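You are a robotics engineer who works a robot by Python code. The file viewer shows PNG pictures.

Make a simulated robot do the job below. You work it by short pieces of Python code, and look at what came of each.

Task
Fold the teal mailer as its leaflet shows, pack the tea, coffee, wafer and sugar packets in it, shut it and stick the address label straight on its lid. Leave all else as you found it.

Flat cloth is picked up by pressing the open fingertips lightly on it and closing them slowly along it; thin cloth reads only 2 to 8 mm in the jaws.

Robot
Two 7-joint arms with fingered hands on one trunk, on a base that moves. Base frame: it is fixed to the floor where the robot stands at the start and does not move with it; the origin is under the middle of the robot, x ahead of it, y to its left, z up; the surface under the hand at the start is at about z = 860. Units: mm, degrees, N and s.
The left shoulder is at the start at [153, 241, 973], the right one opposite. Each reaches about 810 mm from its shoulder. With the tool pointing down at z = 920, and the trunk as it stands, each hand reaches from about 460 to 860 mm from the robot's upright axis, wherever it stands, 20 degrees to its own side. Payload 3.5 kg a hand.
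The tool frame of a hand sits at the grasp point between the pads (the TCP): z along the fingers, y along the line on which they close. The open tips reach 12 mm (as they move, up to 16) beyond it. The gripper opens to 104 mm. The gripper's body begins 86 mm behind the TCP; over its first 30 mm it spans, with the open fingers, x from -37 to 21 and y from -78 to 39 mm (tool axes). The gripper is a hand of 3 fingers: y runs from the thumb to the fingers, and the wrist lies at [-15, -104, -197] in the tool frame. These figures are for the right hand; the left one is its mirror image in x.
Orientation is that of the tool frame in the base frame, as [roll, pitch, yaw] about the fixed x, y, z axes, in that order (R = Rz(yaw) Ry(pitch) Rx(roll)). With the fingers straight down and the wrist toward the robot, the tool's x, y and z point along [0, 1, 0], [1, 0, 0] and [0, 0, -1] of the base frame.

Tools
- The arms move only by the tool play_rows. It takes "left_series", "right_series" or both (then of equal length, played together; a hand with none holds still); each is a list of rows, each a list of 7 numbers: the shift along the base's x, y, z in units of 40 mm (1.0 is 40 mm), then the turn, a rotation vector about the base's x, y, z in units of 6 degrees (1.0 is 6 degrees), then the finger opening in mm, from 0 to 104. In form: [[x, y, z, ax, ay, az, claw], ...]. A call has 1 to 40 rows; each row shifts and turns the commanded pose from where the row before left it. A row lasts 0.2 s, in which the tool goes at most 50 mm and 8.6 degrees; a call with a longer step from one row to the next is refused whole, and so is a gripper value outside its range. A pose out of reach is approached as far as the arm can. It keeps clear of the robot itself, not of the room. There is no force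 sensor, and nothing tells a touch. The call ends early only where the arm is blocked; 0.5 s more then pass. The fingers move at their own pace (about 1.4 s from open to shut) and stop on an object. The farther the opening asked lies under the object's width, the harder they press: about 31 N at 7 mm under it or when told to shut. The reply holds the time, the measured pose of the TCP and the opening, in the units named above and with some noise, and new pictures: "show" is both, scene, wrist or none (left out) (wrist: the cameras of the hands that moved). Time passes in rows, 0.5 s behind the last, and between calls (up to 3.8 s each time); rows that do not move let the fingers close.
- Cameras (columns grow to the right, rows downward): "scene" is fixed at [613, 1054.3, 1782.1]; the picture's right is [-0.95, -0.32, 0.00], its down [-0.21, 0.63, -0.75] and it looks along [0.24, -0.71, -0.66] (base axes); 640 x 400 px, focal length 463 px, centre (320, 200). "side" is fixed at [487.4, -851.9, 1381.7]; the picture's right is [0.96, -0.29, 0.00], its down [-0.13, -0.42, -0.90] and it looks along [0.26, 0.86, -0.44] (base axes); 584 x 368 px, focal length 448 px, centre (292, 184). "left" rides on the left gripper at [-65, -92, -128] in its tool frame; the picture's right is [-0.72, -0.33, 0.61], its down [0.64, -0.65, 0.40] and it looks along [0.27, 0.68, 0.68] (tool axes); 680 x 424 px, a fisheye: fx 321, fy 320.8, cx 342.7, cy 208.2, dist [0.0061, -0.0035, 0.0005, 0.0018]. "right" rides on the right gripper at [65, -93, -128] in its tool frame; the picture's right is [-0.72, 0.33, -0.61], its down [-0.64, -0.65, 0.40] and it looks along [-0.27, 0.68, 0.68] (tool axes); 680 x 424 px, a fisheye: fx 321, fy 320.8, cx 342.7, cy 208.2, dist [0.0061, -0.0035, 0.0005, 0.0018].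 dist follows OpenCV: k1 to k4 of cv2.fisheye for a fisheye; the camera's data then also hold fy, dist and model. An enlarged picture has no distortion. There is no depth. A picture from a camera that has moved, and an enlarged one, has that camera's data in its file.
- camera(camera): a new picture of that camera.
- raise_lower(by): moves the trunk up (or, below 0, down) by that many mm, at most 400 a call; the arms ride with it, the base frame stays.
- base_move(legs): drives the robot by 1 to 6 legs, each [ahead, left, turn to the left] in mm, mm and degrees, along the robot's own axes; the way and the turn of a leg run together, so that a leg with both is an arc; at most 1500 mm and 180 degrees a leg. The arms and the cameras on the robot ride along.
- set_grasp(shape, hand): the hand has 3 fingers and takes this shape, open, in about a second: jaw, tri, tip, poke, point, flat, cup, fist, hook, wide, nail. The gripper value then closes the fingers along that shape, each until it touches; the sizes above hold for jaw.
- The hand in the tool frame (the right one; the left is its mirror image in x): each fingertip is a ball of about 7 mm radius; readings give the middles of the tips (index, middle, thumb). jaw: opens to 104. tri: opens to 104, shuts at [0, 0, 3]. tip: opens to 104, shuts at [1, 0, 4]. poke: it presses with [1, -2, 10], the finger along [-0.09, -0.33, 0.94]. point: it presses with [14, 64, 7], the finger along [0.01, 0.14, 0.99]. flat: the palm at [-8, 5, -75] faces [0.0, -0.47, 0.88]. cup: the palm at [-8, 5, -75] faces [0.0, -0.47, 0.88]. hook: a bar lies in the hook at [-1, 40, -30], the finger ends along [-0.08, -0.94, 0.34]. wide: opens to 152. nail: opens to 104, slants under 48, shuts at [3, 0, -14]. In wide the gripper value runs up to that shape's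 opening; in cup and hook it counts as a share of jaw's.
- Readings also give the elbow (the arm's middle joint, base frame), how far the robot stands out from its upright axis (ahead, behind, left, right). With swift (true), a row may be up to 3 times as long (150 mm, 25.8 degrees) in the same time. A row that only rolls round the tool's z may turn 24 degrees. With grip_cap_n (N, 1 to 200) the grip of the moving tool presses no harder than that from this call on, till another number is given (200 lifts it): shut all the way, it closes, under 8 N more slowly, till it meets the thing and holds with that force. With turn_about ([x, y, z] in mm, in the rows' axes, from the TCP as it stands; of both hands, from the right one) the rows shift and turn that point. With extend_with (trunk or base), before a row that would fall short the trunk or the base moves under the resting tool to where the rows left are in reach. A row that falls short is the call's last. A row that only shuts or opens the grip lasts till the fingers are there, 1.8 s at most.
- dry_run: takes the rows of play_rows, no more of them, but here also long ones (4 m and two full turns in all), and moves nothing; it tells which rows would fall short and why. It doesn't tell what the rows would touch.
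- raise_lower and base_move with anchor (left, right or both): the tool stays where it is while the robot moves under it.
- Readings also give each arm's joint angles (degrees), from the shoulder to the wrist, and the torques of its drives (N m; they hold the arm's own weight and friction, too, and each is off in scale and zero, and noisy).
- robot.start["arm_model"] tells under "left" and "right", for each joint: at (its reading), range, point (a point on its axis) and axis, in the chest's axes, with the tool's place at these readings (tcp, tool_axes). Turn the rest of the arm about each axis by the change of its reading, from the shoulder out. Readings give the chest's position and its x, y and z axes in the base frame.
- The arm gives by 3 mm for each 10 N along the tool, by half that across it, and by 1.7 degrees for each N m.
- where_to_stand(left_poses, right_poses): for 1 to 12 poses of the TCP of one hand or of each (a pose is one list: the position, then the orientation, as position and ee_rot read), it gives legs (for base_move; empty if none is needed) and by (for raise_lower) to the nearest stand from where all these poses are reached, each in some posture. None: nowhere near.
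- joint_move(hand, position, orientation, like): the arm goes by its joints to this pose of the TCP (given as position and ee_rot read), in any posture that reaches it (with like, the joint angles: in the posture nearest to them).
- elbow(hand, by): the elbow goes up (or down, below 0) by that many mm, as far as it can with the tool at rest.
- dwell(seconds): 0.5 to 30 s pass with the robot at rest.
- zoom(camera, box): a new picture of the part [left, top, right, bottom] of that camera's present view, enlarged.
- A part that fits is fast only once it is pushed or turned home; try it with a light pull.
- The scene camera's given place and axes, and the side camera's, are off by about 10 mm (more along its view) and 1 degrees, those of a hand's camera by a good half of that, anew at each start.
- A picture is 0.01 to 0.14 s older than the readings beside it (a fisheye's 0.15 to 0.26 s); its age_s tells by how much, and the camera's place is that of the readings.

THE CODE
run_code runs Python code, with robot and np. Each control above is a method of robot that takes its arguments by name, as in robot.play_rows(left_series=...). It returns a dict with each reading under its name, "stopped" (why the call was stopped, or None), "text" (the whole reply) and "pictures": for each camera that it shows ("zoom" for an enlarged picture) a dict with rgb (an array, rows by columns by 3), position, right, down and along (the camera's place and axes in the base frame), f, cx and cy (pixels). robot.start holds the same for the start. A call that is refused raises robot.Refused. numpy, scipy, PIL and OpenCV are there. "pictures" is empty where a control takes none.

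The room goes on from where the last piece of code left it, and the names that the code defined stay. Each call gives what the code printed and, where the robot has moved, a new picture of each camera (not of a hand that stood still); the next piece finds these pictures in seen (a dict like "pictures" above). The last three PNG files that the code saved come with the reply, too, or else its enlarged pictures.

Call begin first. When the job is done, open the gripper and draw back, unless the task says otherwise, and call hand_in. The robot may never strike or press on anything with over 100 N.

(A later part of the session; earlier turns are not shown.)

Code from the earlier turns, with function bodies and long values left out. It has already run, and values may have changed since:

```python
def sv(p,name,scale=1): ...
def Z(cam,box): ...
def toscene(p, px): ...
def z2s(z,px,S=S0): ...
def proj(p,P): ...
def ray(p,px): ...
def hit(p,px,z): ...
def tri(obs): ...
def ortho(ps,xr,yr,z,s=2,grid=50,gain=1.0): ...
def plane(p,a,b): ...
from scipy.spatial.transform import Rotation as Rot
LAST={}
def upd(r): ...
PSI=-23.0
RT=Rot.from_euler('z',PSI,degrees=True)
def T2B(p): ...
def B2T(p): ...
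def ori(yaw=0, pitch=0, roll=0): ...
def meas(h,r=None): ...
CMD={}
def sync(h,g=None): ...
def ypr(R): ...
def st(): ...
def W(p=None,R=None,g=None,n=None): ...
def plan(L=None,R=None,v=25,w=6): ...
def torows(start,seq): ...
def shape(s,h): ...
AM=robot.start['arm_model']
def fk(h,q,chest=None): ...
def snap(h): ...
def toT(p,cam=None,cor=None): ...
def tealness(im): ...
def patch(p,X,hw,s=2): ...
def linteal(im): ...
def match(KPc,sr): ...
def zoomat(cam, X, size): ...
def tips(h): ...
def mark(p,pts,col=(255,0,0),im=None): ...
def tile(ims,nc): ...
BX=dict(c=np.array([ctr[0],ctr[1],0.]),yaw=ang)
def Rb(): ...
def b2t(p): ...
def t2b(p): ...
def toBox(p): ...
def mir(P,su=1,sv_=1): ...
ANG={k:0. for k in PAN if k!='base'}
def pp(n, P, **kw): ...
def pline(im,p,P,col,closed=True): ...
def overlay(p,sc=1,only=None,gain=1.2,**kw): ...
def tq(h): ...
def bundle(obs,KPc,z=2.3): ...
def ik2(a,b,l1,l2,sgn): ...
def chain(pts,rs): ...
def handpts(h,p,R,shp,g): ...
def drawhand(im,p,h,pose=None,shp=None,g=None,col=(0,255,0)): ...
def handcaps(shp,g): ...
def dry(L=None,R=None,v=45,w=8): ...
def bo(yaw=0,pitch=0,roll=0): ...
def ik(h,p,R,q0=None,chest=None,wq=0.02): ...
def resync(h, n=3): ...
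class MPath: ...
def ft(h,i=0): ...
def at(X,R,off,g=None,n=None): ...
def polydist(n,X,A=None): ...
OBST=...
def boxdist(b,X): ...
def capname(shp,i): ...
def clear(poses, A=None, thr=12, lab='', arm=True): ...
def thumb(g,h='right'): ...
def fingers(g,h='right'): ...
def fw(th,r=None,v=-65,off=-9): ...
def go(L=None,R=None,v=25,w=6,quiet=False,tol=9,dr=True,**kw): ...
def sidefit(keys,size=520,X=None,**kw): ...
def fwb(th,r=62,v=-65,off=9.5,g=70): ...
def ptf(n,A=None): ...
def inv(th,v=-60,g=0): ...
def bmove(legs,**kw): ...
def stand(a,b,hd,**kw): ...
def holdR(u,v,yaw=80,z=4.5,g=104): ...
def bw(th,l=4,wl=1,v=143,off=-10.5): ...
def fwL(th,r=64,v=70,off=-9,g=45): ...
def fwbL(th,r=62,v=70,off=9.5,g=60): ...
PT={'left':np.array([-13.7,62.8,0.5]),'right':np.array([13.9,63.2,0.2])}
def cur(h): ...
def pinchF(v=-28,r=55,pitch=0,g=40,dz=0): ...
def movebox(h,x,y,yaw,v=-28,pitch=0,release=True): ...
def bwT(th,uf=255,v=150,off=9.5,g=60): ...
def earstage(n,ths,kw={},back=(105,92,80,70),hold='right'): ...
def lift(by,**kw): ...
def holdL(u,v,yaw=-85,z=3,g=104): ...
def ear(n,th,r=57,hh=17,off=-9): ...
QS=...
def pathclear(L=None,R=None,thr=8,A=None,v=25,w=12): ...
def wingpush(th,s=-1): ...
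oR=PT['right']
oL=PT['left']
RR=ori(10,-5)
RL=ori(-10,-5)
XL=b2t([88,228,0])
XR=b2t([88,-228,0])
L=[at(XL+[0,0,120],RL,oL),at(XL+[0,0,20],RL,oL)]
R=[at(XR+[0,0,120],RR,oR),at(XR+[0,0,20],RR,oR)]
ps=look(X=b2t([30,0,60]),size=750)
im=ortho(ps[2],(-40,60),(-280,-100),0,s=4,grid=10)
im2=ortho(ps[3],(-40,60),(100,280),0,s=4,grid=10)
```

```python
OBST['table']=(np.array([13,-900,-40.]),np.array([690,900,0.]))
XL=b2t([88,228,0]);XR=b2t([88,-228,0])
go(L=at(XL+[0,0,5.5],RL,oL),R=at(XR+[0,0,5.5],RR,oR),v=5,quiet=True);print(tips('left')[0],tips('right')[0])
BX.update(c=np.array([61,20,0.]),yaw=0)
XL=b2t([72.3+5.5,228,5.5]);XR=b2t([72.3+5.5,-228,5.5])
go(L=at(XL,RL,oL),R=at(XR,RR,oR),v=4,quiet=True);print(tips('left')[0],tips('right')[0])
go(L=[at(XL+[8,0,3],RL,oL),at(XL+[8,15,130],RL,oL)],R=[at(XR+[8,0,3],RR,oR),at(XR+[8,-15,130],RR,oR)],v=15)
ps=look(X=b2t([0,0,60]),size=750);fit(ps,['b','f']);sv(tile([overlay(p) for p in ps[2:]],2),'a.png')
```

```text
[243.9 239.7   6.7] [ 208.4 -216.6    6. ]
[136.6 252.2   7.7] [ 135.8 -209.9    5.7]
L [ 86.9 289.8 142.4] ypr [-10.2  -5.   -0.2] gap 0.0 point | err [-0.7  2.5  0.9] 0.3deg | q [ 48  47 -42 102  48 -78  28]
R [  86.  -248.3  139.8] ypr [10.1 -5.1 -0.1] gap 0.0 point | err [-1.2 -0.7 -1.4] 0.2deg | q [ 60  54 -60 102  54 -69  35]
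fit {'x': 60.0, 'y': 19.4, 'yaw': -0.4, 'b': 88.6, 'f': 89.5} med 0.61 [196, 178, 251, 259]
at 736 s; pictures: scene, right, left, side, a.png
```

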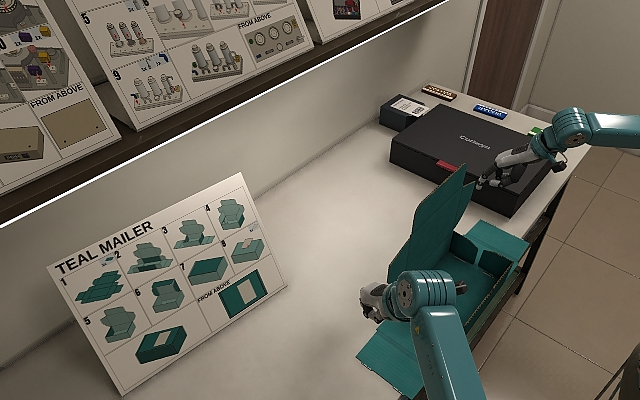

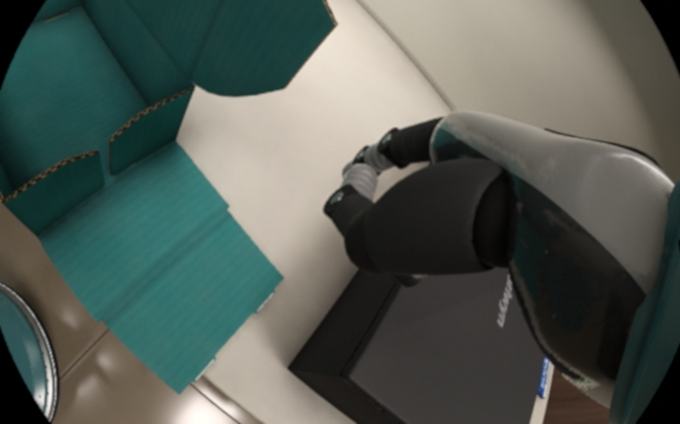

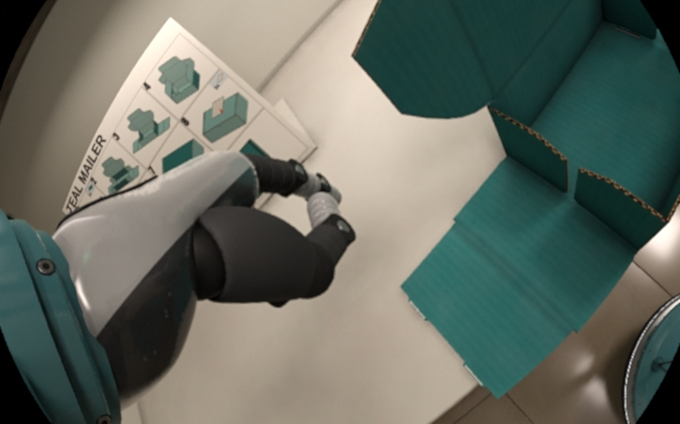

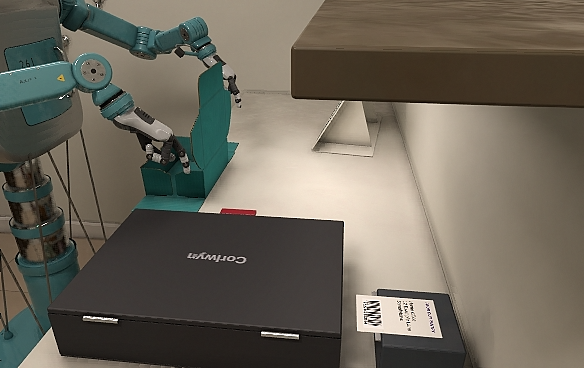

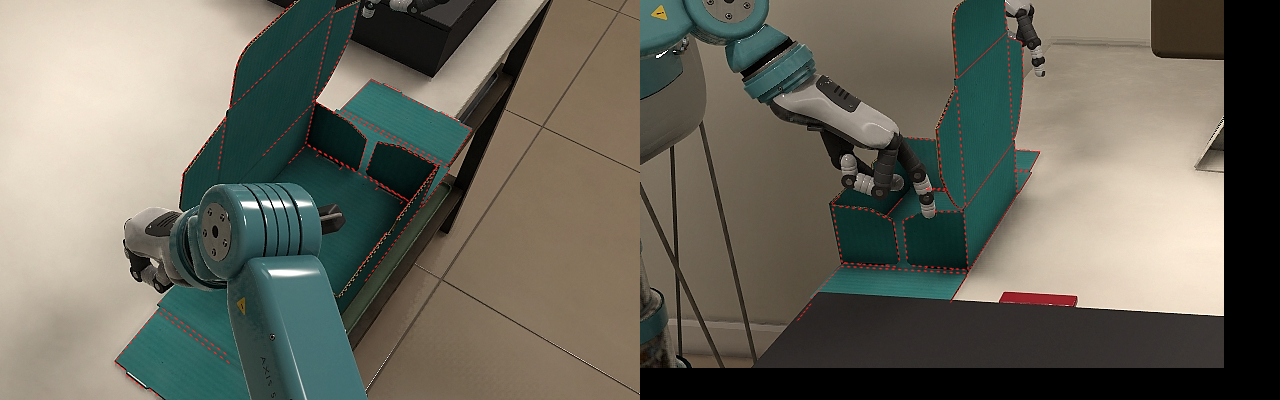

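```python
def chestfor(a,b,hd,z):
    zz=z+860;x=np.interp(zz,[980.5,1128.7,1277.7,1400],[134,70.5,26.7,8]);pt=np.interp(zz,[980.5,1128.7,1277.7,1400],[21.85,11.4,4.38,1.3])
    Rz=Rot.from_euler('z',hd,degrees=True);return T2B(np.array([a,b,z])+Rz.apply([x,0,0])),(RT*Rz*Rot.from_euler('y',pt,degrees=True)).as_matrix()
def evalstand(cands,jobs):
    for c in cands:
        ch=chestfor(*c);out=[]
        for h,ws in jobs.items():
            q=None;lo,hi=np.array(AM[h]['range']).T;worst=[]
            for w in ws:
                q,e=ik(h,w['p'],w['R'],q,ch,wq=0.05);mg=np.minimum(q-lo,hi-q);mg[3]=min(mg[3],q[3]-15);worst.append(f'{mg.min():.0f}j{mg.argmin()+1}' if e<1.5 else f'X{e:.0f}')
            out.append(h[0]+':'+','.join(worst))
        print(c,*out)
def sw(n,th,r=62,u=-62,off=-9):
    s=1 if n[1]=='l' else -1;h='left' if s>0 else 'right'
    R=bo(-s*np.interp(th,[0,90],[10,30]),np.interp(th,[0,90],[62,45]))
    return at(pp(n,[u,s*(117+r),off],**{n:th}),R,PT[h])
Hh=holdL(18,10)
for th in(-6,0,30,60,90):
    w=sw('sr',th);clear({'right':(w['p'],w['R'],'point',0),'left':(Hh['p']+[0,0,12],Hh['R'],'jaw',104)},{'sr':max(th,0)},lab=str(th),thr=12,arm=False)
evalstand([(-444,26,0,430),(-500,20,0,430),(-500,20,-20,430),(-480,40,-25,400),(-520,20,-20,380),(-480,20,-15,460)],{'left':[W(Hh['p']+[0,0,120],Hh['R']),Hh],'right':[sw('sr',-6,u=-100),sw('sr',0),sw('sr',45),sw('sr',90),sw('sr',50,u=-100)]})
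```

```text
-6 R-sr:I2=9,I3=11 | R-table:I3=8 | L-base:I3=1,M3=1,T3=3 | L-table:I3=4,M3=4,T3=5
0 R-sr:I2=3,I3=4 | R-tr:I2=9,I3=10 | R-table:I3=8 | L-base:I3=1,M3=1,T3=3 | L-table:I3=4,M3=4,T3=5
30 R-sr:I2=3,I3=5 | R-tr:I2=9,I3=11 | L-base:I3=1,M3=1,T3=3 | L-table:I3=4,M3=4,T3=5
60 R-sr:I2=5,I3=3 | R-tr:I2=11 | L-base:I3=1,M3=1,T3=3 | L-table:I3=4,M3=4,T3=5
90 R-f:I2=11,I3=10 | R-efr:I2=11,I3=3 | R-sr:I2=8,I3=1 | L-base:I3=1,M3=1,T3=3 | L-table:I3=4,M3=4,T3=5
(-444, 26, 0, 430) l:32j2,27j2 r:16j6,20j6,16j3,12j3,14j3
(-500, 20, 0, 430) l:23j2,X11 r:18j7,16j7,17j3,13j3,15j3
(-500, 20, -20, 430) l:39j6,49j4 r:29j4,18j4,44j2,50j2,49j2
(-480, 40, -25, 400) l:39j6,52j6 r:39j2,35j2,48j2,52j2,53j2
(-520, 20, -20, 380) l:33j6,45j6 r:37j2,34j2,45j2,50j2,49j2
(-480, 20, -15, 460) l:42j6,40j4 r:19j4,5j4,47j2,53j2,52j2
at 736 s; pictures: none, as the robot has not moved
```

```python
go(L=W([30,230,150],ori(-55,0)),R=W([-10,-230,140],ori(10,10)),v=20,quiet=True)
shape('jaw','left')
stand(-480,40,-25,anchor='both');lift(-30,anchor='both');resync('left',2);resync('right',1)
w0=sw('sr',-7,u=-105)
L=[W(Hh['p']+[0,0,130],Hh['R'],104),W(Hh['p']+[0,0,30])];R=[W(w0['p']+[-10,0,70],w0['R']),w0]
pathclear(L,R,thr=10)
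go(L=L,R=R,v=18,quiet=True);resync('left',1);resync('right',2)
go(L=Hh,R=sw('sr',-7),v=7,quiet=True,tol=16);print(tq('left'),tq('right'))
go(R=[sw('sr',t) for t in(0,8,16,24,32)],v=5,quiet=True);print(tq('right'))
ANG['sr']=30;ps=look(X=b2t([-10,-80,50]),size=560);fit(ps,['sr','tr','f','b']);sv(tile([overlay(p) for p in ps[2:]],2),'a.png')
```

```text
base None [-476.6   40.8] -24.6 chest [-450.6   28.4  429.3]
trunk None [-445.3   26.   400.7]
10 L-k:fore=10
11 L-l:fore=9
12 L-l:fore=9
[ 4.8  3.1  0.5 -0.1 -1.1 -0.1 -0.1] [ 6.2 -2.7  0.4  6.   0.3  0.9  0.1]
[ 7.  -1.9  1.5  8.1  0.4  1.4  0.2]
fit {'x': 60.9, 'y': 18.6, 'yaw': -0.4, 'sr': 36.9, 'tr': -1.1, 'f': 88.9, 'b': 88.8} med 0.54 [186, 140, 250, 292]
at 763 s; pictures: scene, right, left, side, a.png
```

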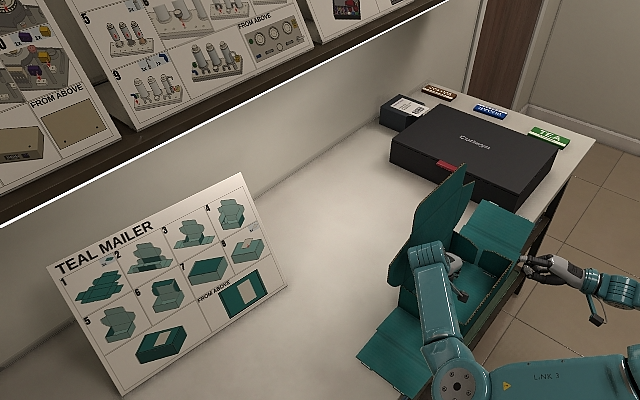

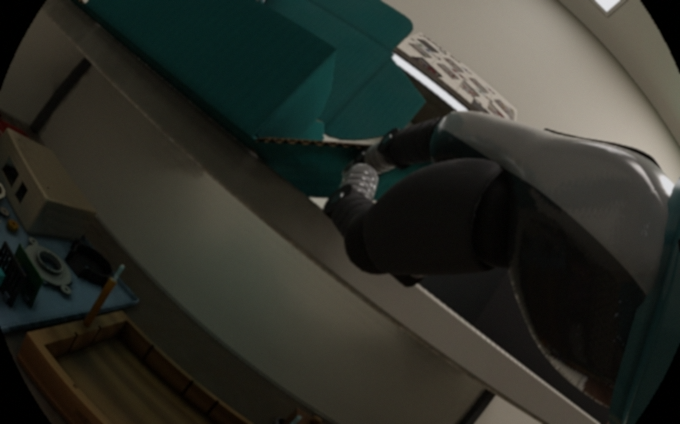

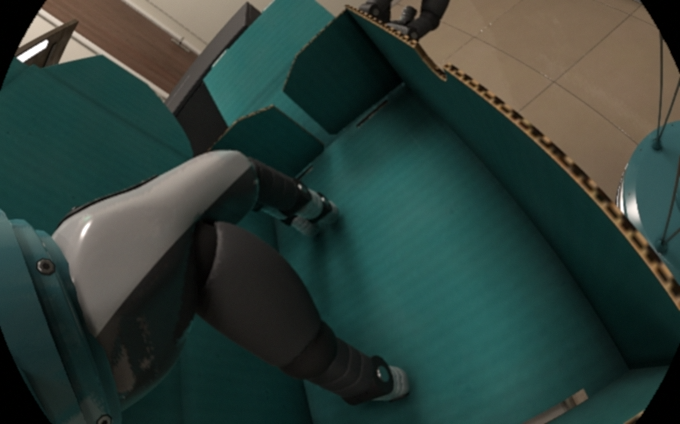

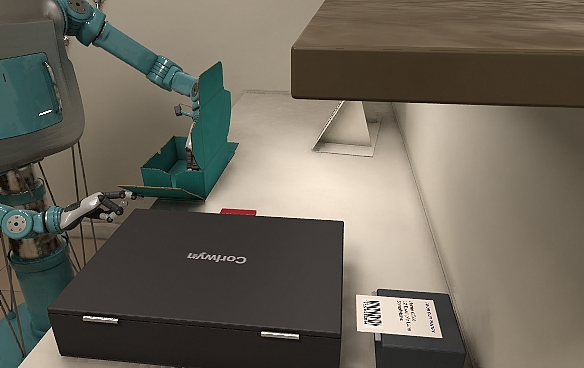

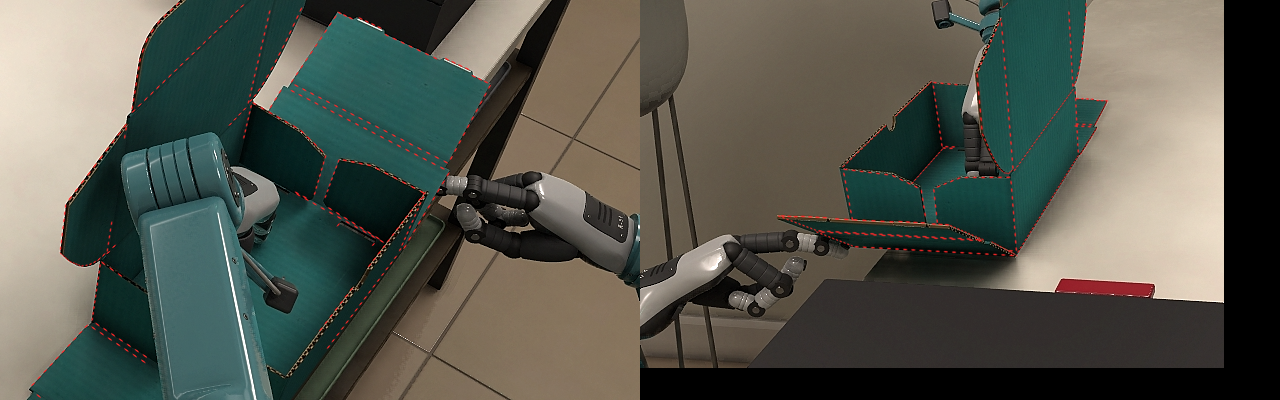

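```python
def sidestage(n,segs):
    k='L' if n[1]=='l' else 'R';s=1 if n[1]=='l' else -1;c0=BX['c'].copy();y0=BX['yaw']
    for seg in segs:
        go(**{k:[sw(n,t) for t in seg]},v=5,quiet=True)
        ANG[n]=min(seg[-1]+3,90);ps=look(X=b2t([-10,70*s,70]),size=560);fit(ps,[n,'t'+n[1],'f','b','ef'+n[1],'eb'+n[1]],radii=(10,6,3));print(tq('left' if s>0 else 'right'))
        sv(tile([overlay(p) for p in ps[2:]],2),'a.png')
        if np.linalg.norm(BX['c']-c0)>5 or abs(BX['yaw']-y0)>1.5: raise RuntimeError('slid')
sidestage('sr',[(40,48,56),(64,72),(78,83)])
```

```text
fit {'x': 60.9, 'y': 18.6, 'yaw': -0.4, 'sr': 54.9, 'tr': -1.1, 'f': 88.8, 'b': 88.8, 'efr': 89.4, 'ebr': 93.1} med 0.63 [156, 154, 254, 252]
[ 7.1 -0.3  2.5  8.   0.3  1.2  0.1]
fit {'x': 60.8, 'y': 18.4, 'yaw': -0.4, 'sr': 70.7, 'tr': 3.2, 'f': 88.8, 'b': 88.7, 'efr': 89.6, 'ebr': 93.2} med 0.61 [142, 182, 253, 227]
[7.2 0.3 2.4 8.7 0.3 1.1 0.1]
fit {'x': 60.8, 'y': 18.3, 'yaw': -0.4, 'sr': 82.6, 'tr': 2.4, 'f': 88.6, 'b': 88.7, 'efr': 90.5, 'ebr': 93.4} med 0.65 [152, 190, 244, 205]
[7.4 0.1 3.  7.5 0.2 0.9 0.1]
at 776 s; pictures: scene, right, side, a.png
```

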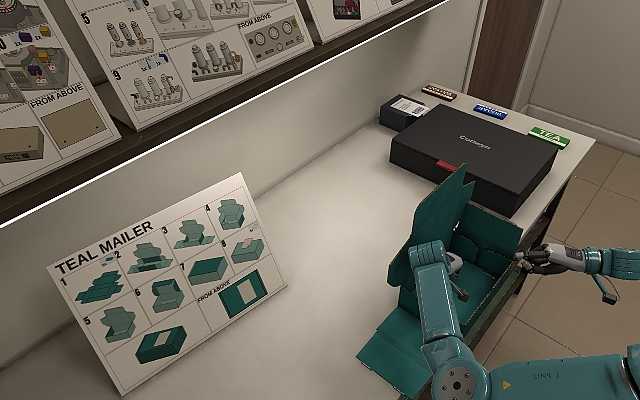

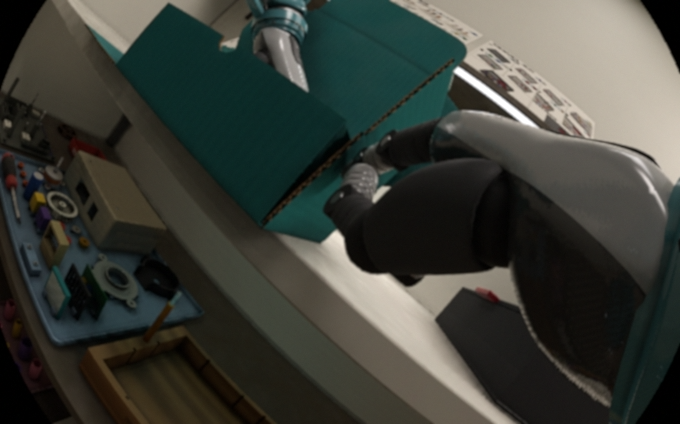

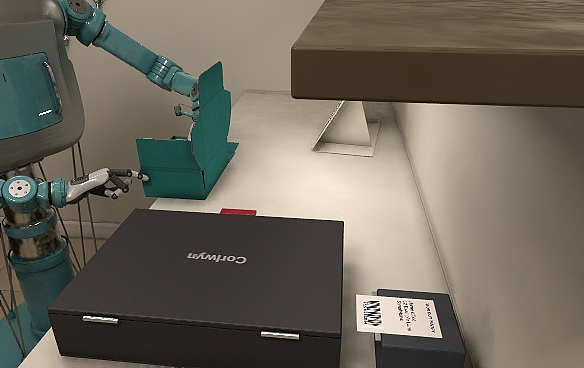

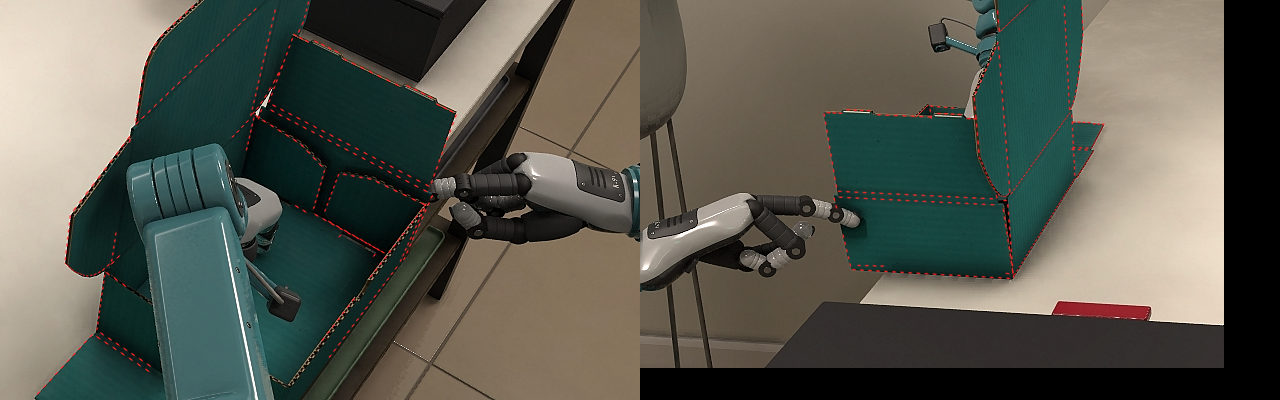

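```python
sidestage('sr',[(87,91)])
go(R=[sw('sr',t) for t in(82,72,62,52,44)],v=6,quiet=True)
ANG['sr']=60;ANG['tr']=0;ps=look(X=b2t([-10,-70,70]),size=560);fit(ps,['sr','tr','f','b','efr','ebr'],radii=(16,10,6,3));sv(tile([overlay(p) for p in ps[2:]],2),'b.png')
Hr=holdR(18,-10,yaw=85,z=3)
evalstand([(-480,0,25,400),(-480,0,20,400)],{'right':[W(Hr['p']+[0,0,120],Hr['R']),Hr],'left':[sw('sl',-6,u=-100),sw('sl',0),sw('sl',45),sw('sl',90),sw('sl',50,u=-100)]})
clear({'right':(Hr['p']+[0,0,12],Hr['R'],'jaw',104)},thr=20,arm=False)
```

```text
fit {'x': 60.7, 'y': 18.4, 'yaw': -0.4, 'sr': 86.5, 'tr': 7.4, 'f': 88.6, 'b': 88.7, 'efr': 90.7, 'ebr': 93.3} med 0.67 [154, 196, 236, 198]
[7.9 0.7 2.9 7.2 0.2 0.8 0.1]
fit {'x': 61.0, 'y': 18.6, 'yaw': -0.4, 'sr': 62.2, 'tr': 3.0, 'f': 88.7, 'b': 88.8, 'efr': 90.2, 'ebr': 92.9} med 0.67 [153, 170, 253, 240]
(-480, 0, 25, 400) r:20j7,31j7 l:41j2,36j2,49j2,53j2,55j2
(-480, 0, 20, 400) r:22j7,33j7 l:44j2,41j2,53j2,51j4,53j4
 R-base:I2=14,I3=1,M2=14,M3=1,T2=18,T3=3 | R-l:wr=12 | R-k:wr=18 | R-wr:wr=12 | R-table:I2=17,I3=4,M2=17,M3=4,T3=5
at 785 s; pictures: scene, right, side, a.png, b.png
```

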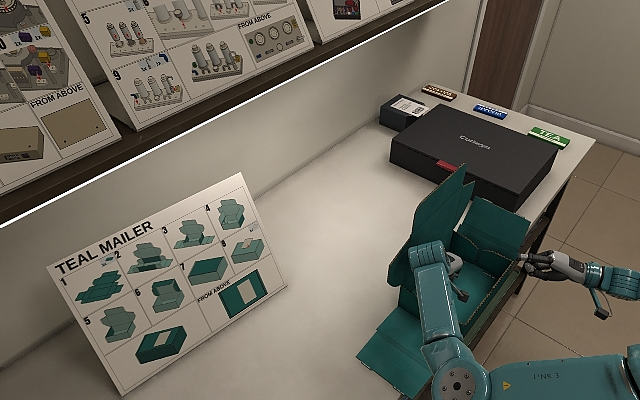

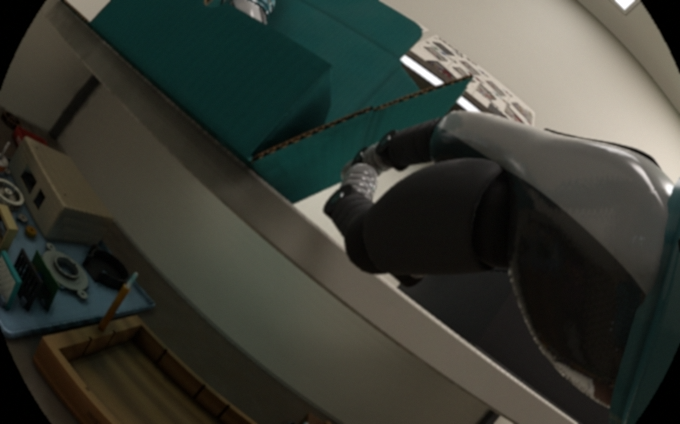

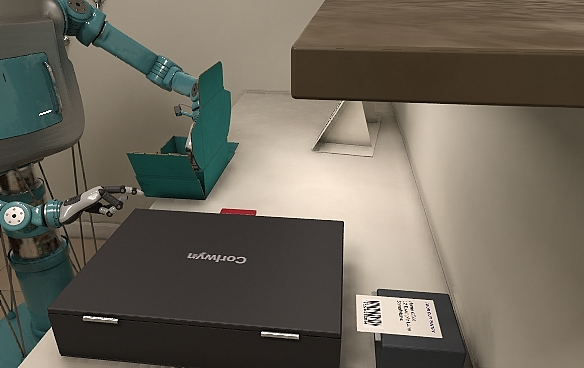

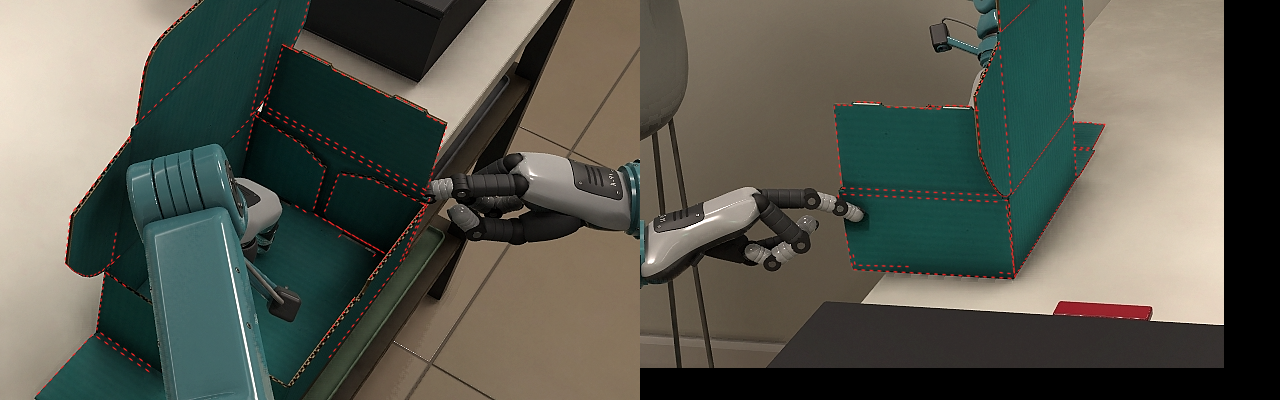

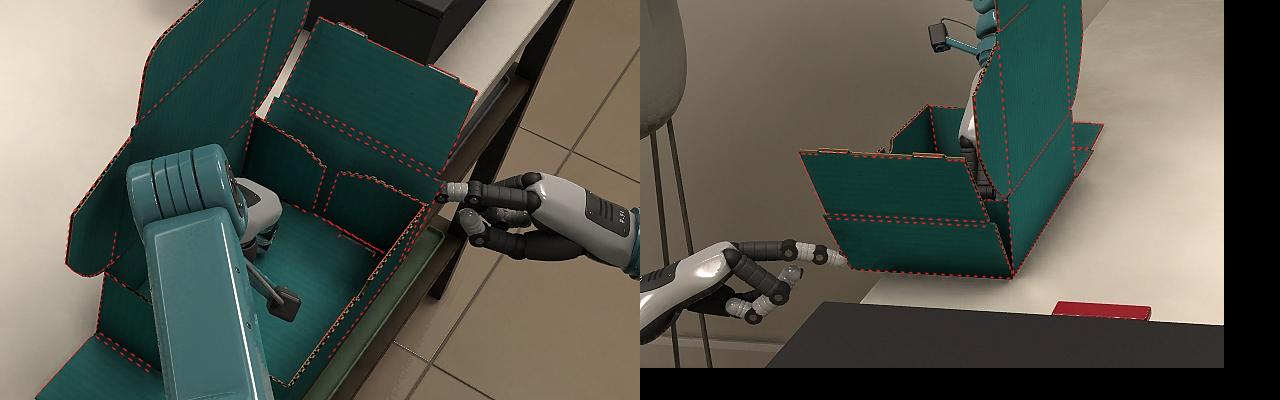

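```python
import io,contextlib
def rob():
    x,y,h0=LAST['robot x, y, heading'];p=B2T([x,y,860]);p[2]=0;return p,h0-PSI
def rel(x,y,z,yaw=0,pitch=0,g=None):
    p,h0=rob();Rz=Rot.from_euler('z',h0,degrees=True);return W(p+Rz.apply([x,y,z]),Rz*ori(yaw,pitch),g)
_stand=stand
def stand(a,b,hd,thr=15,**kw):
    if not kw.get('anchor'):
        p0,h0=rob();p1=np.array([a,b,0.]);bad=False
        for p,h in [(p0+(p1-p0)*s,h0) for s in np.linspace(0,1,8)]+[(p1,h0+(hd-h0)*s) for s in np.linspace(0,1,8)]:
            Rz=Rot.from_euler('z',h-h0,degrees=True);poses={k:(p+Rz.apply(cur(k)[0]-p0),Rz*cur(k)[1],*cur(k)[2:]) for k in('left','right')}
            f=io.StringIO()
            with contextlib.redirect_stdout(f): clear(poses,thr=thr,arm=False)
            s=[x for x in f.getvalue().strip().split(' | ') if x and not x.startswith('hands')]
            if s: print(p,h,s);bad=True
        if bad: raise RuntimeError('base move not clear')
    _stand(a,b,hd,**kw)
L=[W(CMD['left'][0]+[0,0,40]),W(CMD['left'][0]+[-15,0,150]),rel(400,270,210,-15,0)];R=[W(CMD['right'][0]+[-50,-15,0]),W(CMD['right'][0]+[-50,-40,110],ori(0,35)),rel(400,-270,210,15,0)]
pathclear(L,R,thr=8)
go(L=L,R=R,v=18,quiet=True,tol=16)
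shape('point','left');shape('jaw','right')
stand(-480,0,22);st()
```

```text
0 L-base:I3=3,M3=3,T3=4 | L-table:I3=5,M3=5,T3=7
11 R IK e=0 q=[19, 42, -32, 139, 16, -69, 36]
12 R IK e=0 q=[22, 45, -29, 140, 23, -74, 36]
13 R IK e=0 q=[24, 48, -26, 141, 31, -78, 37]
14 R IK e=0 q=[26, 51, -23, 142, 38, -81, 37]
15 R IK e=0 q=[28, 54, -19, 141, 45, -85, 37]
16 R IK e=0 q=[30, 57, -17, 140, 52, -88, 36]
17 L IK e=0 q=[36, 70, -22, 139, 62, -81, 40] | R IK e=0 q=[32, 60, -14, 138, 59, -91, 35]
base None [-479.6   -1. ] 21.0 chest [-446.9   10.5  400.6]
L [-204.1  396.   210.1] ypr [ 5.9 -0.1  0.1] gap 0.1 point | err [0. 0. 0.] 0.0deg | q [ 38  70 -24 139  62 -81  40]
R [  -8.8 -105.3  210.3] ypr [36.5  0.2  0.2] gap 99.3 jaw | err [0. 0. 0.] 0.0deg | q [ 34  64 -18 138  60 -86  38]
at 799 s; pictures: scene, right, left, side
```

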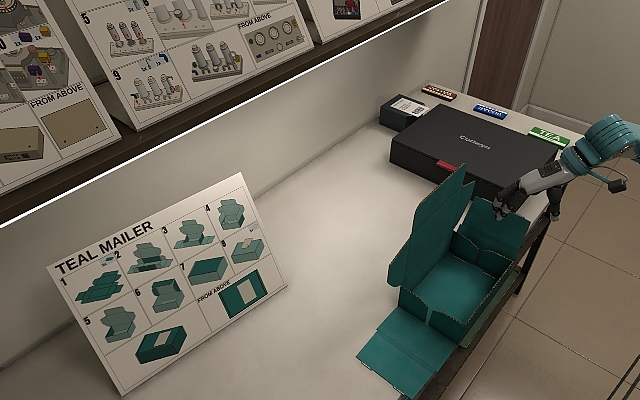

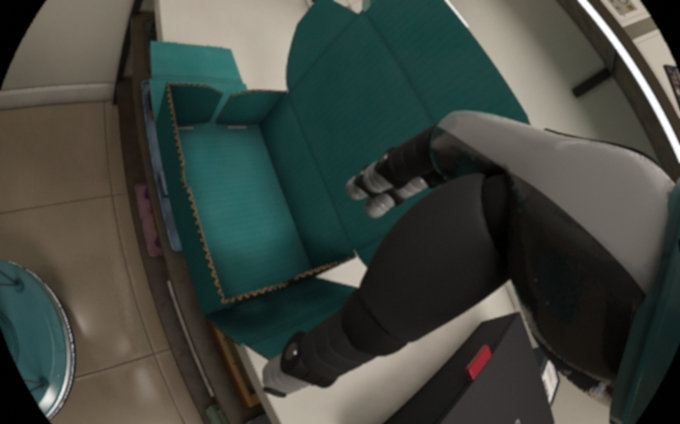

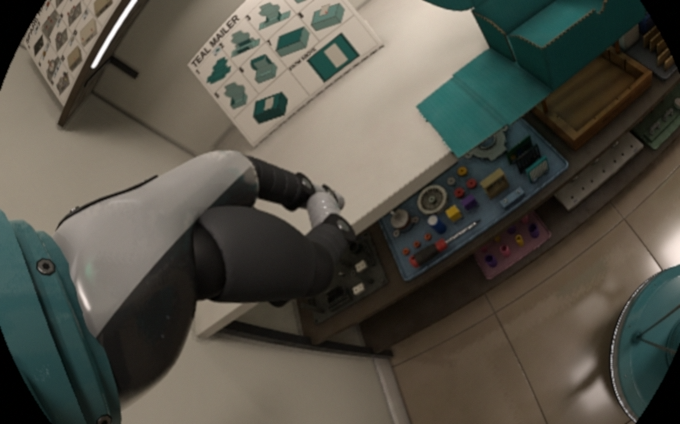

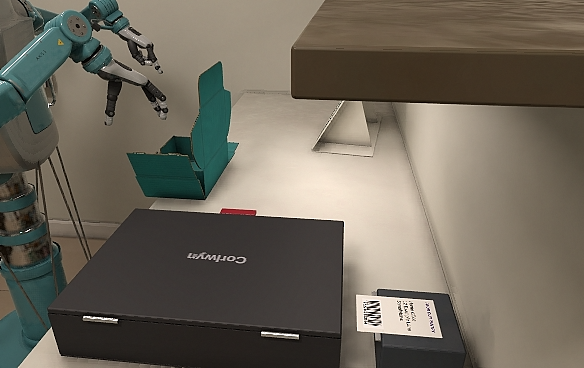

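```python
Hr=holdR(16,-10,yaw=85,z=3);w0=sw('sl',-7,u=-105)
R=[W(Hr['p']+[-15,0,150],Hr['R'],104),W(Hr['p']+[0,0,30])];L=[W(w0['p']+[-10,0,70],w0['R']),w0]
pathclear(L,R,thr=9)
go(L=L,R=R,v=18,quiet=True);resync('left',2);resync('right',1)
go(R=Hr,L=sw('sl',-7),v=7,quiet=True,tol=16);print(tq('right'))
sidestage('sl',[(0,8,16,24,32),(40,48,56),(64,72),(78,83),(87,91)])
go(L=[sw('sl',t) for t in(82,72,62,52,44)],v=6,quiet=True)
ANG['sl']=62;ANG['tl']=0;ps=look(X=b2t([-10,70,70]),size=560);fit(ps,['sl','tl','f','b','efl','ebl'],radii=(16,10,6,3));sv(tile([overlay(p) for p in ps[2:]],2),'b.png')
```

```text
0 L IK e=0 q=[32, 70, -24, 141, 54, -74, 42]
1 L IK e=0 q=[26, 69, -25, 143, 45, -68, 45]
2 L IK e=0 q=[20, 67, -26, 143, 35, -63, 46]
3 L IK e=0 q=[14, 63, -28, 143, 24, -57, 47]
4 L IK e=0 q=[9, 59, -29, 141, 14, -52, 47]
[ 4.7  2.2 -0.3  0.5 -0.6 -0.3  0.1]
fit {'x': 61.4, 'y': 20.9, 'yaw': -0.5, 'sl': 38.5, 'tl': -2.6, 'f': 89.1, 'b': 88.9, 'efl': 89.4, 'ebl': 88.8} med 0.58 [180, 127, 322, 229]
[ 7.5 -1.7  1.7  6.7  0.4  1.1  0.1]
fit {'x': 61.1, 'y': 21.2, 'yaw': -0.4, 'sl': 53.5, 'tl': 3.6, 'f': 89.3, 'b': 88.9, 'efl': 89.3, 'ebl': 88.2} med 0.62 [199, 126, 325, 228]
[ 7.7 -0.5  2.9  6.5  0.3  1.1  0. ]
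fit {'x': 61.1, 'y': 20.4, 'yaw': -0.4, 'sl': 69.3, 'tl': 5.4, 'f': 89.1, 'b': 88.9, 'efl': 89.7, 'ebl': 92.2} med 0.65 [207, 133, 227, 219]
[8.9 0.1 3.  6.2 0.2 1.  0. ]
fit {'x': 61.3, 'y': 20.2, 'yaw': -0.4, 'sl': 83.9, 'tl': -0.4, 'f': 89.0, 'b': 88.9, 'efl': 91.7, 'ebl': 91.5} med 0.58 [214, 121, 247, 217]
[9.7 0.4 3.4 6.2 0.2 0.9 0. ]
fit {'x': 61.4, 'y': 20.2, 'yaw': -0.4, 'sl': 90.3, 'tl': 0.8, 'f': 89.0, 'b': 89.0, 'efl': 92.7, 'ebl': 91.4} med 0.55 [224, 116, 254, 220]
[9.  0.9 3.5 6.  0.2 0.9 0. ]
fit {'x': 60.8, 'y': 21.0, 'yaw': -0.3, 'sl': 64.4, 'tl': 1.4, 'f': 89.3, 'b': 88.9, 'efl': 90.3, 'ebl': 89.1} med 0.68 [234, 134, 294, 216]
at 835 s; pictures: scene, right, left, side, a.png, b.png
```

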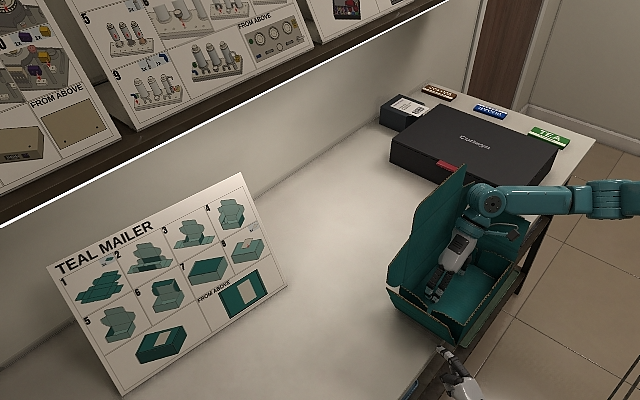

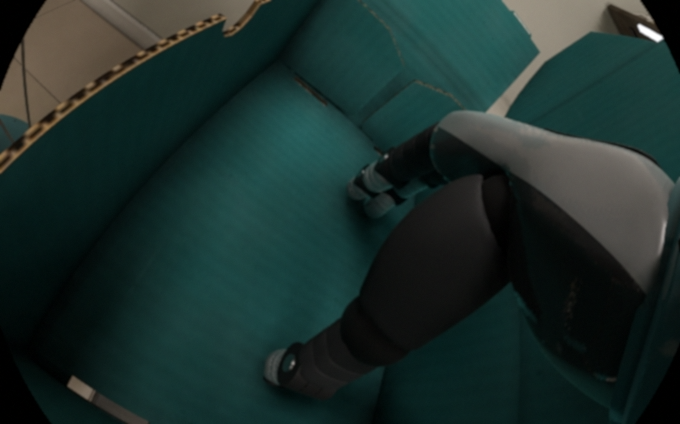

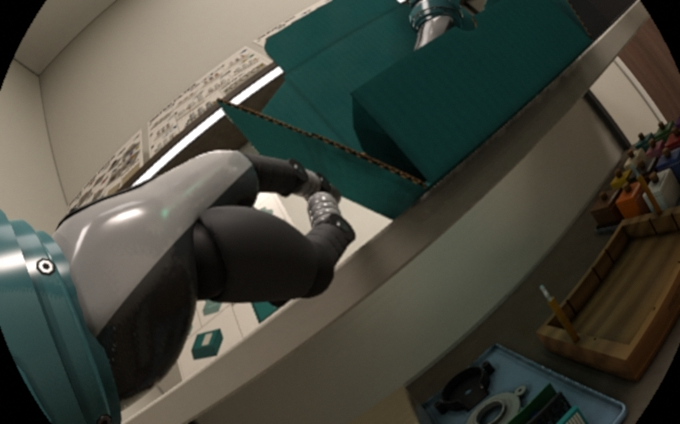

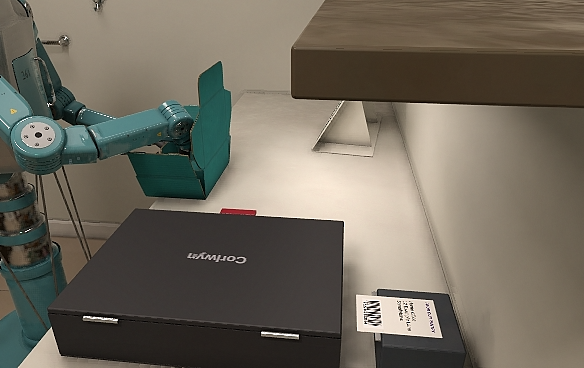

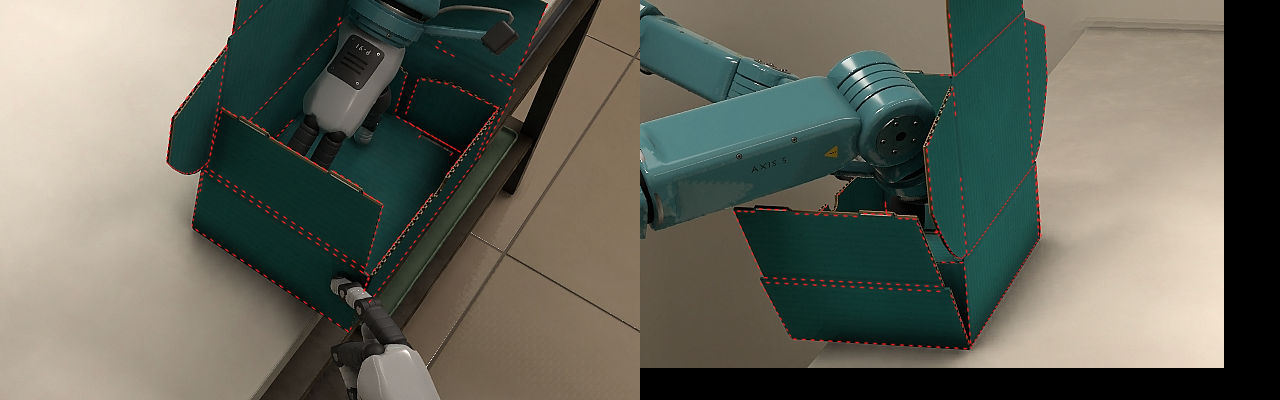

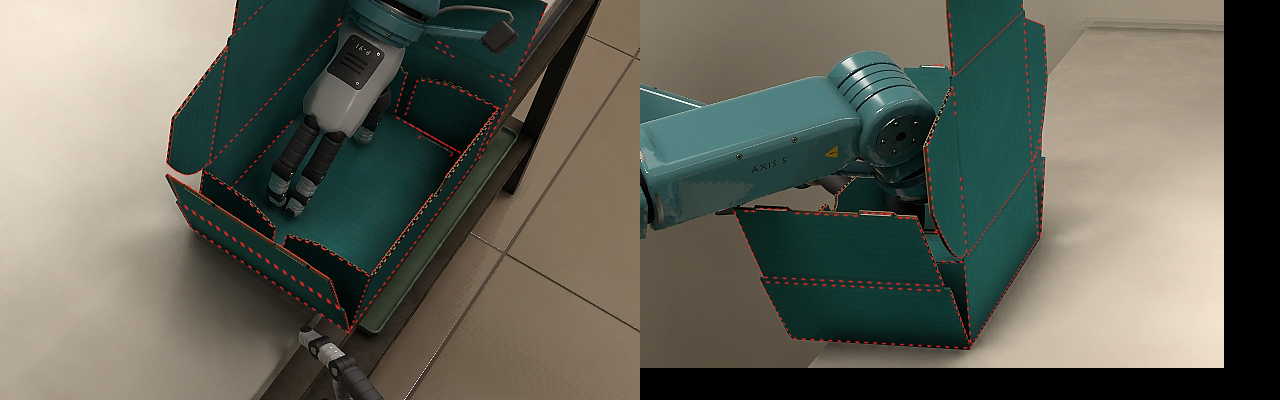

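```python
def pushF(u,hh=14): return at(b2t([u,0,hh]),bo(-25,25),PT['left'])
R=[W(CMD['right'][0]+[0,0,40]),W(CMD['right'][0]+[-15,0,170]),W([20,-170,230],ori(40))];L=[W(CMD['left'][0]+[-55,15,0]),at(b2t([-125,90,40]),bo(-25,35),PT['left']),pushF(-105)]
pathclear(L,R,thr=8)
go(L=L,R=R,v=18,quiet=True,tol=16);resync('left',1)
clear({'left':(pushF(-86)['p'],pushF(-86)['R'],'point',0)},thr=10)
go(L=pushF(-86+35),v=4,quiet=True)
BX['c']+=[35,0,0];ps=look(X=b2t([0,0,70]),size=600);fit(ps,['sl','sr','f','b'],radii=(16,10,6,3))
go(L=pushF(-86+38),v=4,quiet=True)
BX['c']+=[38,0,0];go(L=[W(CMD['left'][0]+[-25,0,5]),W(CMD['left'][0]+[-25,60,150])],v=15,quiet=True)
ps=look(X=b2t([0,0,70]),size=600);fit(ps,['sl','sr','f','b','efl','ebl','efr','ebr'],radii=(16,10,6,3));sv(tile([overlay(p) for p in ps[2:]],2),'a.png')
```

```text
0 R-base:I3=3,M3=3,T3=4 | R-table:I3=5,M3=5,T3=7
 L-base:I3=6 | L-f:I3=3
fit {'x': 97.1, 'y': 19.6, 'yaw': -0.5, 'sl': 62.6, 'sr': 61.2, 'f': 89.6, 'b': 88.8} med 0.74 [108, 367, 386, 268]
fit {'x': 137.3, 'y': 19.1, 'yaw': -0.1, 'sl': 62.1, 'sr': 60.7, 'f': 89.1, 'b': 89.2, 'efl': 92.4, 'ebl': 92.5, 'efr': 90.7, 'ebr': 93.0} med 0.61 [299, 360, 379, 279]
at 852 s; pictures: scene, right, left, side, a.png
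```

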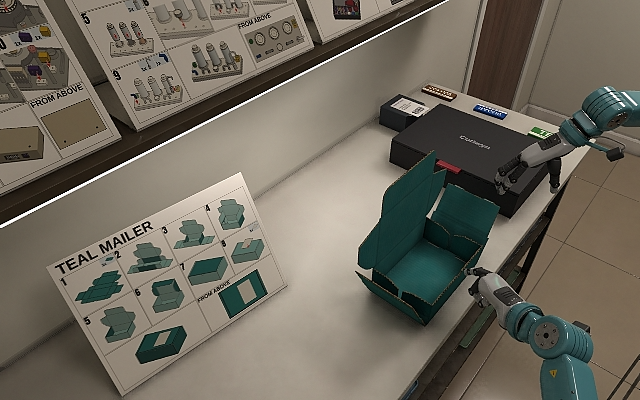

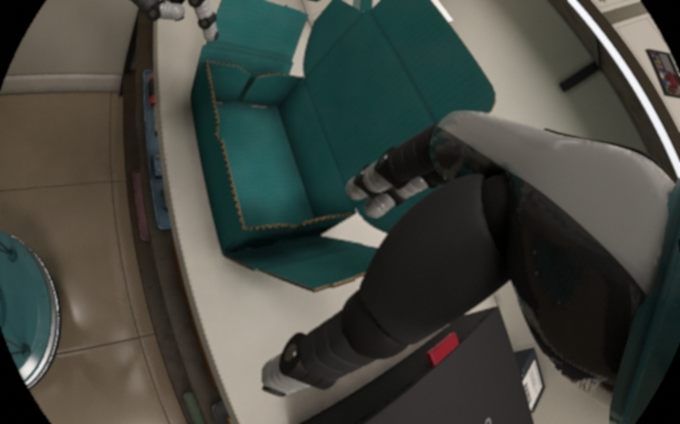

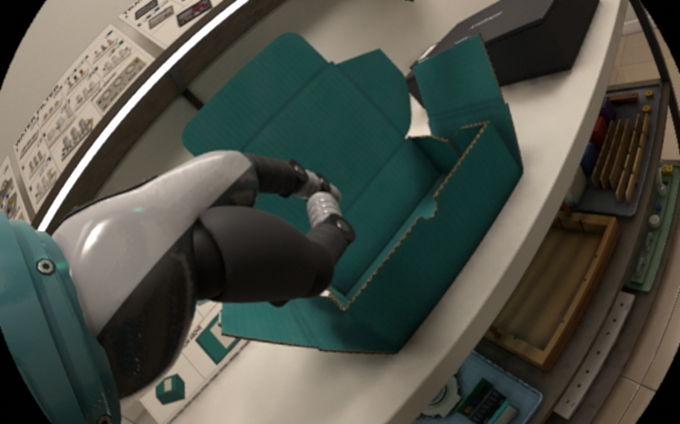

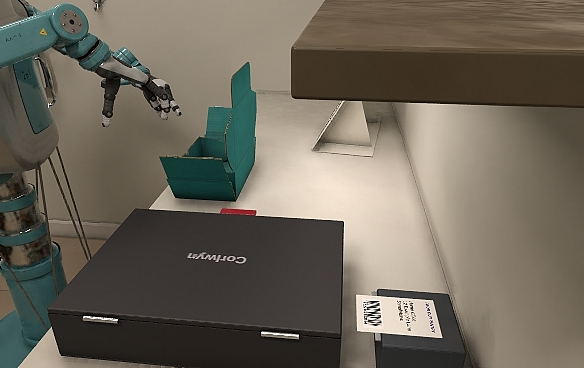

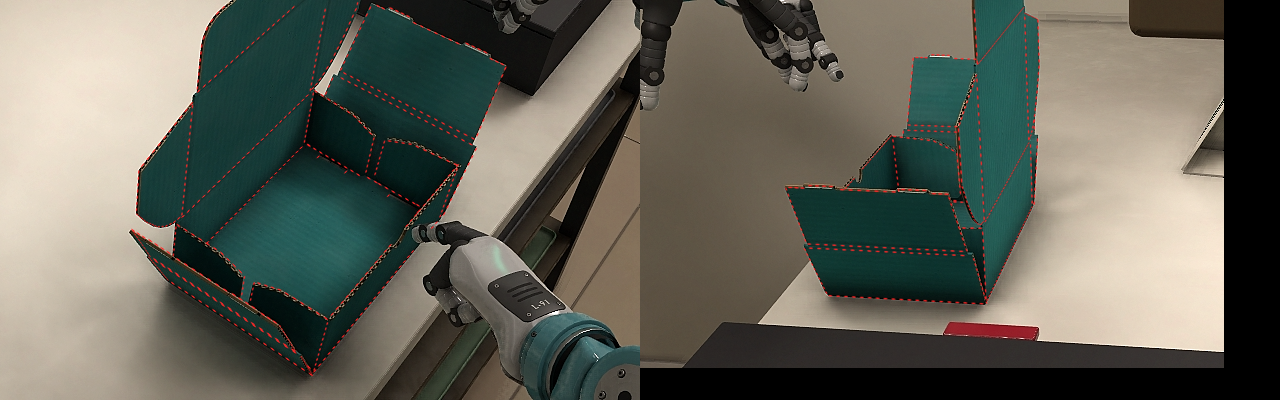

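```python
def roll(sd,phi,wall=90,u=-5,g=None,d=None,pitch=None):
    s=1 if sd=='l' else -1;h='left' if s>0 else 'right'
    A={'s'+sd:wall,'t'+sd:phi/2,'i'+sd:phi/2}
    if d is None: d=np.interp(phi,[0,60,150,180],[52,56,56,52])
    if pitch is None: pitch=np.interp(phi,[0,45,90,135,180],[24,20,12,-6,-6])
    X=pp('i'+sd,[u,s*(202+d),-np.interp(phi,[0,40],[10,9])],**A);R=bo(-s*90,pitch)
    if g is None:
        gs=np.arange(0,104.1,.5);tv=[s*t2b(X+R.apply(thumb(x)-fingers(x,h)))[1] for x in gs]
        tgt=126.2+np.interp(phi,[0,60,95],[150,25,0]);g=float(np.interp(tgt,tv,gs))
    return at(X,R,fingers(g,h),g),A
Hr=W(b2t([-2,-52,5]),bo(20),66)
seqs=[(0,50),(0,62),(0,76),(0,90),(25,90),(50,90),(75,90),(95,90),(115,90),(135,90),(155,90),(170,90),(180,90)]
for phi,wall in seqs:
    w,A=roll('l',phi,wall);A['sl']=max(wall,62);clear({'left':(w['p'],w['R'],'jaw',w['g']),'right':(Hr['p']+[0,0,10],Hr['R'],'jaw',66)},A,lab=f"{phi},{wall} g={w['g']:.0f} {t2b(w['p'])}",thr=8,arm=False)
evalstand([(-400,20,0,400),(-380,40,-10,400),(-360,40,-10,430),(-380,60,-15,400)],{'left':[roll('l',p,w_)[0] for p,w_ in seqs[::2]],'right':[W(Hr['p']+[0,0,150],Hr['R']),Hr]})
```

```text
0,50 g=54 [ -8.  245.4  89.5] R-base:I3=1,M3=1,T3=2 | R-table:I3=4,M3=4,T3=5
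0,62 g=79 [ -8.  234.  102.1] L-il:I1=4,I2=-10,I3=-8,M1=4,M2=-10,M3=-8 | R-base:I3=1,M3=1,T3=2 | R-table:I3=4,M3=4,T3=5
0,76 g=104 [ -8.1 215.2 110.8] L-il:I2=-3,I3=-1,M2=-3,M3=-1 | R-base:I3=1,M3=1,T3=2 | R-table:I3=4,M3=4,T3=5
0,90 g=104 [ -8.1 182.3 117.3] L-il:I2=1,I3=1,M2=1,M3=1 | R-base:I3=1,M3=1,T3=2 | R-table:I3=4,M3=4,T3=5
25,90 g=104 [ -8.1 157.6 119.9] L-il:I2=6,I3=0,M2=6,M3=0 | R-base:I3=1,M3=1,T3=2 | R-table:I3=4,M3=4,T3=5
50,90 g=85 [ -8.1 125.6 115.5] L-il:I2=7,I3=0,M2=7,M3=0 | R-base:I3=1,M3=1,T3=2 | R-table:I3=4,M3=4,T3=5
75,90 g=67 [ -8.  101.4 101.8] L-il:I3=0,M3=0 | R-base:I3=1,M3=1,T3=2 | R-table:I3=4,M3=4,T3=5
95,90 g=56 [-7.9 91.2 86.1] L-sl:T3=0 | L-tl:T3=1 | L-il:I3=0,M3=0,T3=6 | R-base:I3=1,M3=1,T3=2 | R-table:I3=4,M3=4,T3=5
115,90 g=54 [-7.8 91.4 70.7] L-efl:T3=6 | L-sl:T2=6,T3=0 | L-tl:T2=6,T3=5 | L-il:I3=0,M3=0 | R-base:I3=1,M3=1,T3=2 | R-table:I3=4,M3=4,T3=5
135,90 g=46 [-7.7 95.  56.3] L-efl:T3=6 | L-sl:T2=4,T3=0 | L-tl:T2=4 | L-il:I3=0,M3=0 | R-base:I3=1,M3=1,T3=2 | R-table:I3=4,M3=4,T3=5
155,90 g=32 [ -7.7 102.1  41.5] L-efl:T3=6 | L-sl:T1=6,T2=4,T3=-0 | L-tl:T1=6,T2=4 | L-il:I3=-0,M3=-0 | R-base:I3=1,M3=1,T3=2 | R-table:I3=4,M3=4,T3=5
170,90 g=19 [ -7.6 108.8  35.4] L-efl:T3=5 | L-sl:T1=4,T2=4,T3=-1 | L-tl:T1=4,T2=5 | L-il:I3=-1,M3=-1 | R-base:I3=1,M3=1,T3=2 | R-table:I3=4,M3=4,T3=5
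180,90 g=10 [ -7.6 113.5  33.4] L-efl:I2=8,I3=-0,M3=2,T3=5 | L-ebl:M2=7,M3=-1 | L-sl:I3=5,M3=5,T1=5,T2=2,T3=-1 | L-tl:T1=5,T2=7 | L-il:I2=7,I3=-1,M2=7,M3=-1,T3=5 | R-base:I3=1,M3=1,T3=2 | R-table:I3=4,M3=4,T3=5
(-400, 20, 0, 400) l:18j6,20j6,25j6,29j6,30j6,30j6,31j6 r:25j6,40j2
(-380, 40, -10, 400) l:23j6,25j6,29j6,31j6,29j6,29j6,29j6 r:28j6,32j2
(-360, 40, -10, 430) l:25j6,27j6,31j6,34j6,32j6,31j6,32j6 r:30j6,33j2
(-380, 60, -15, 400) l:24j6,25j6,29j6,31j6,28j6,27j6,28j6 r:28j2,29j2
at 852 s; pictures: none, as the robot has not moved
```

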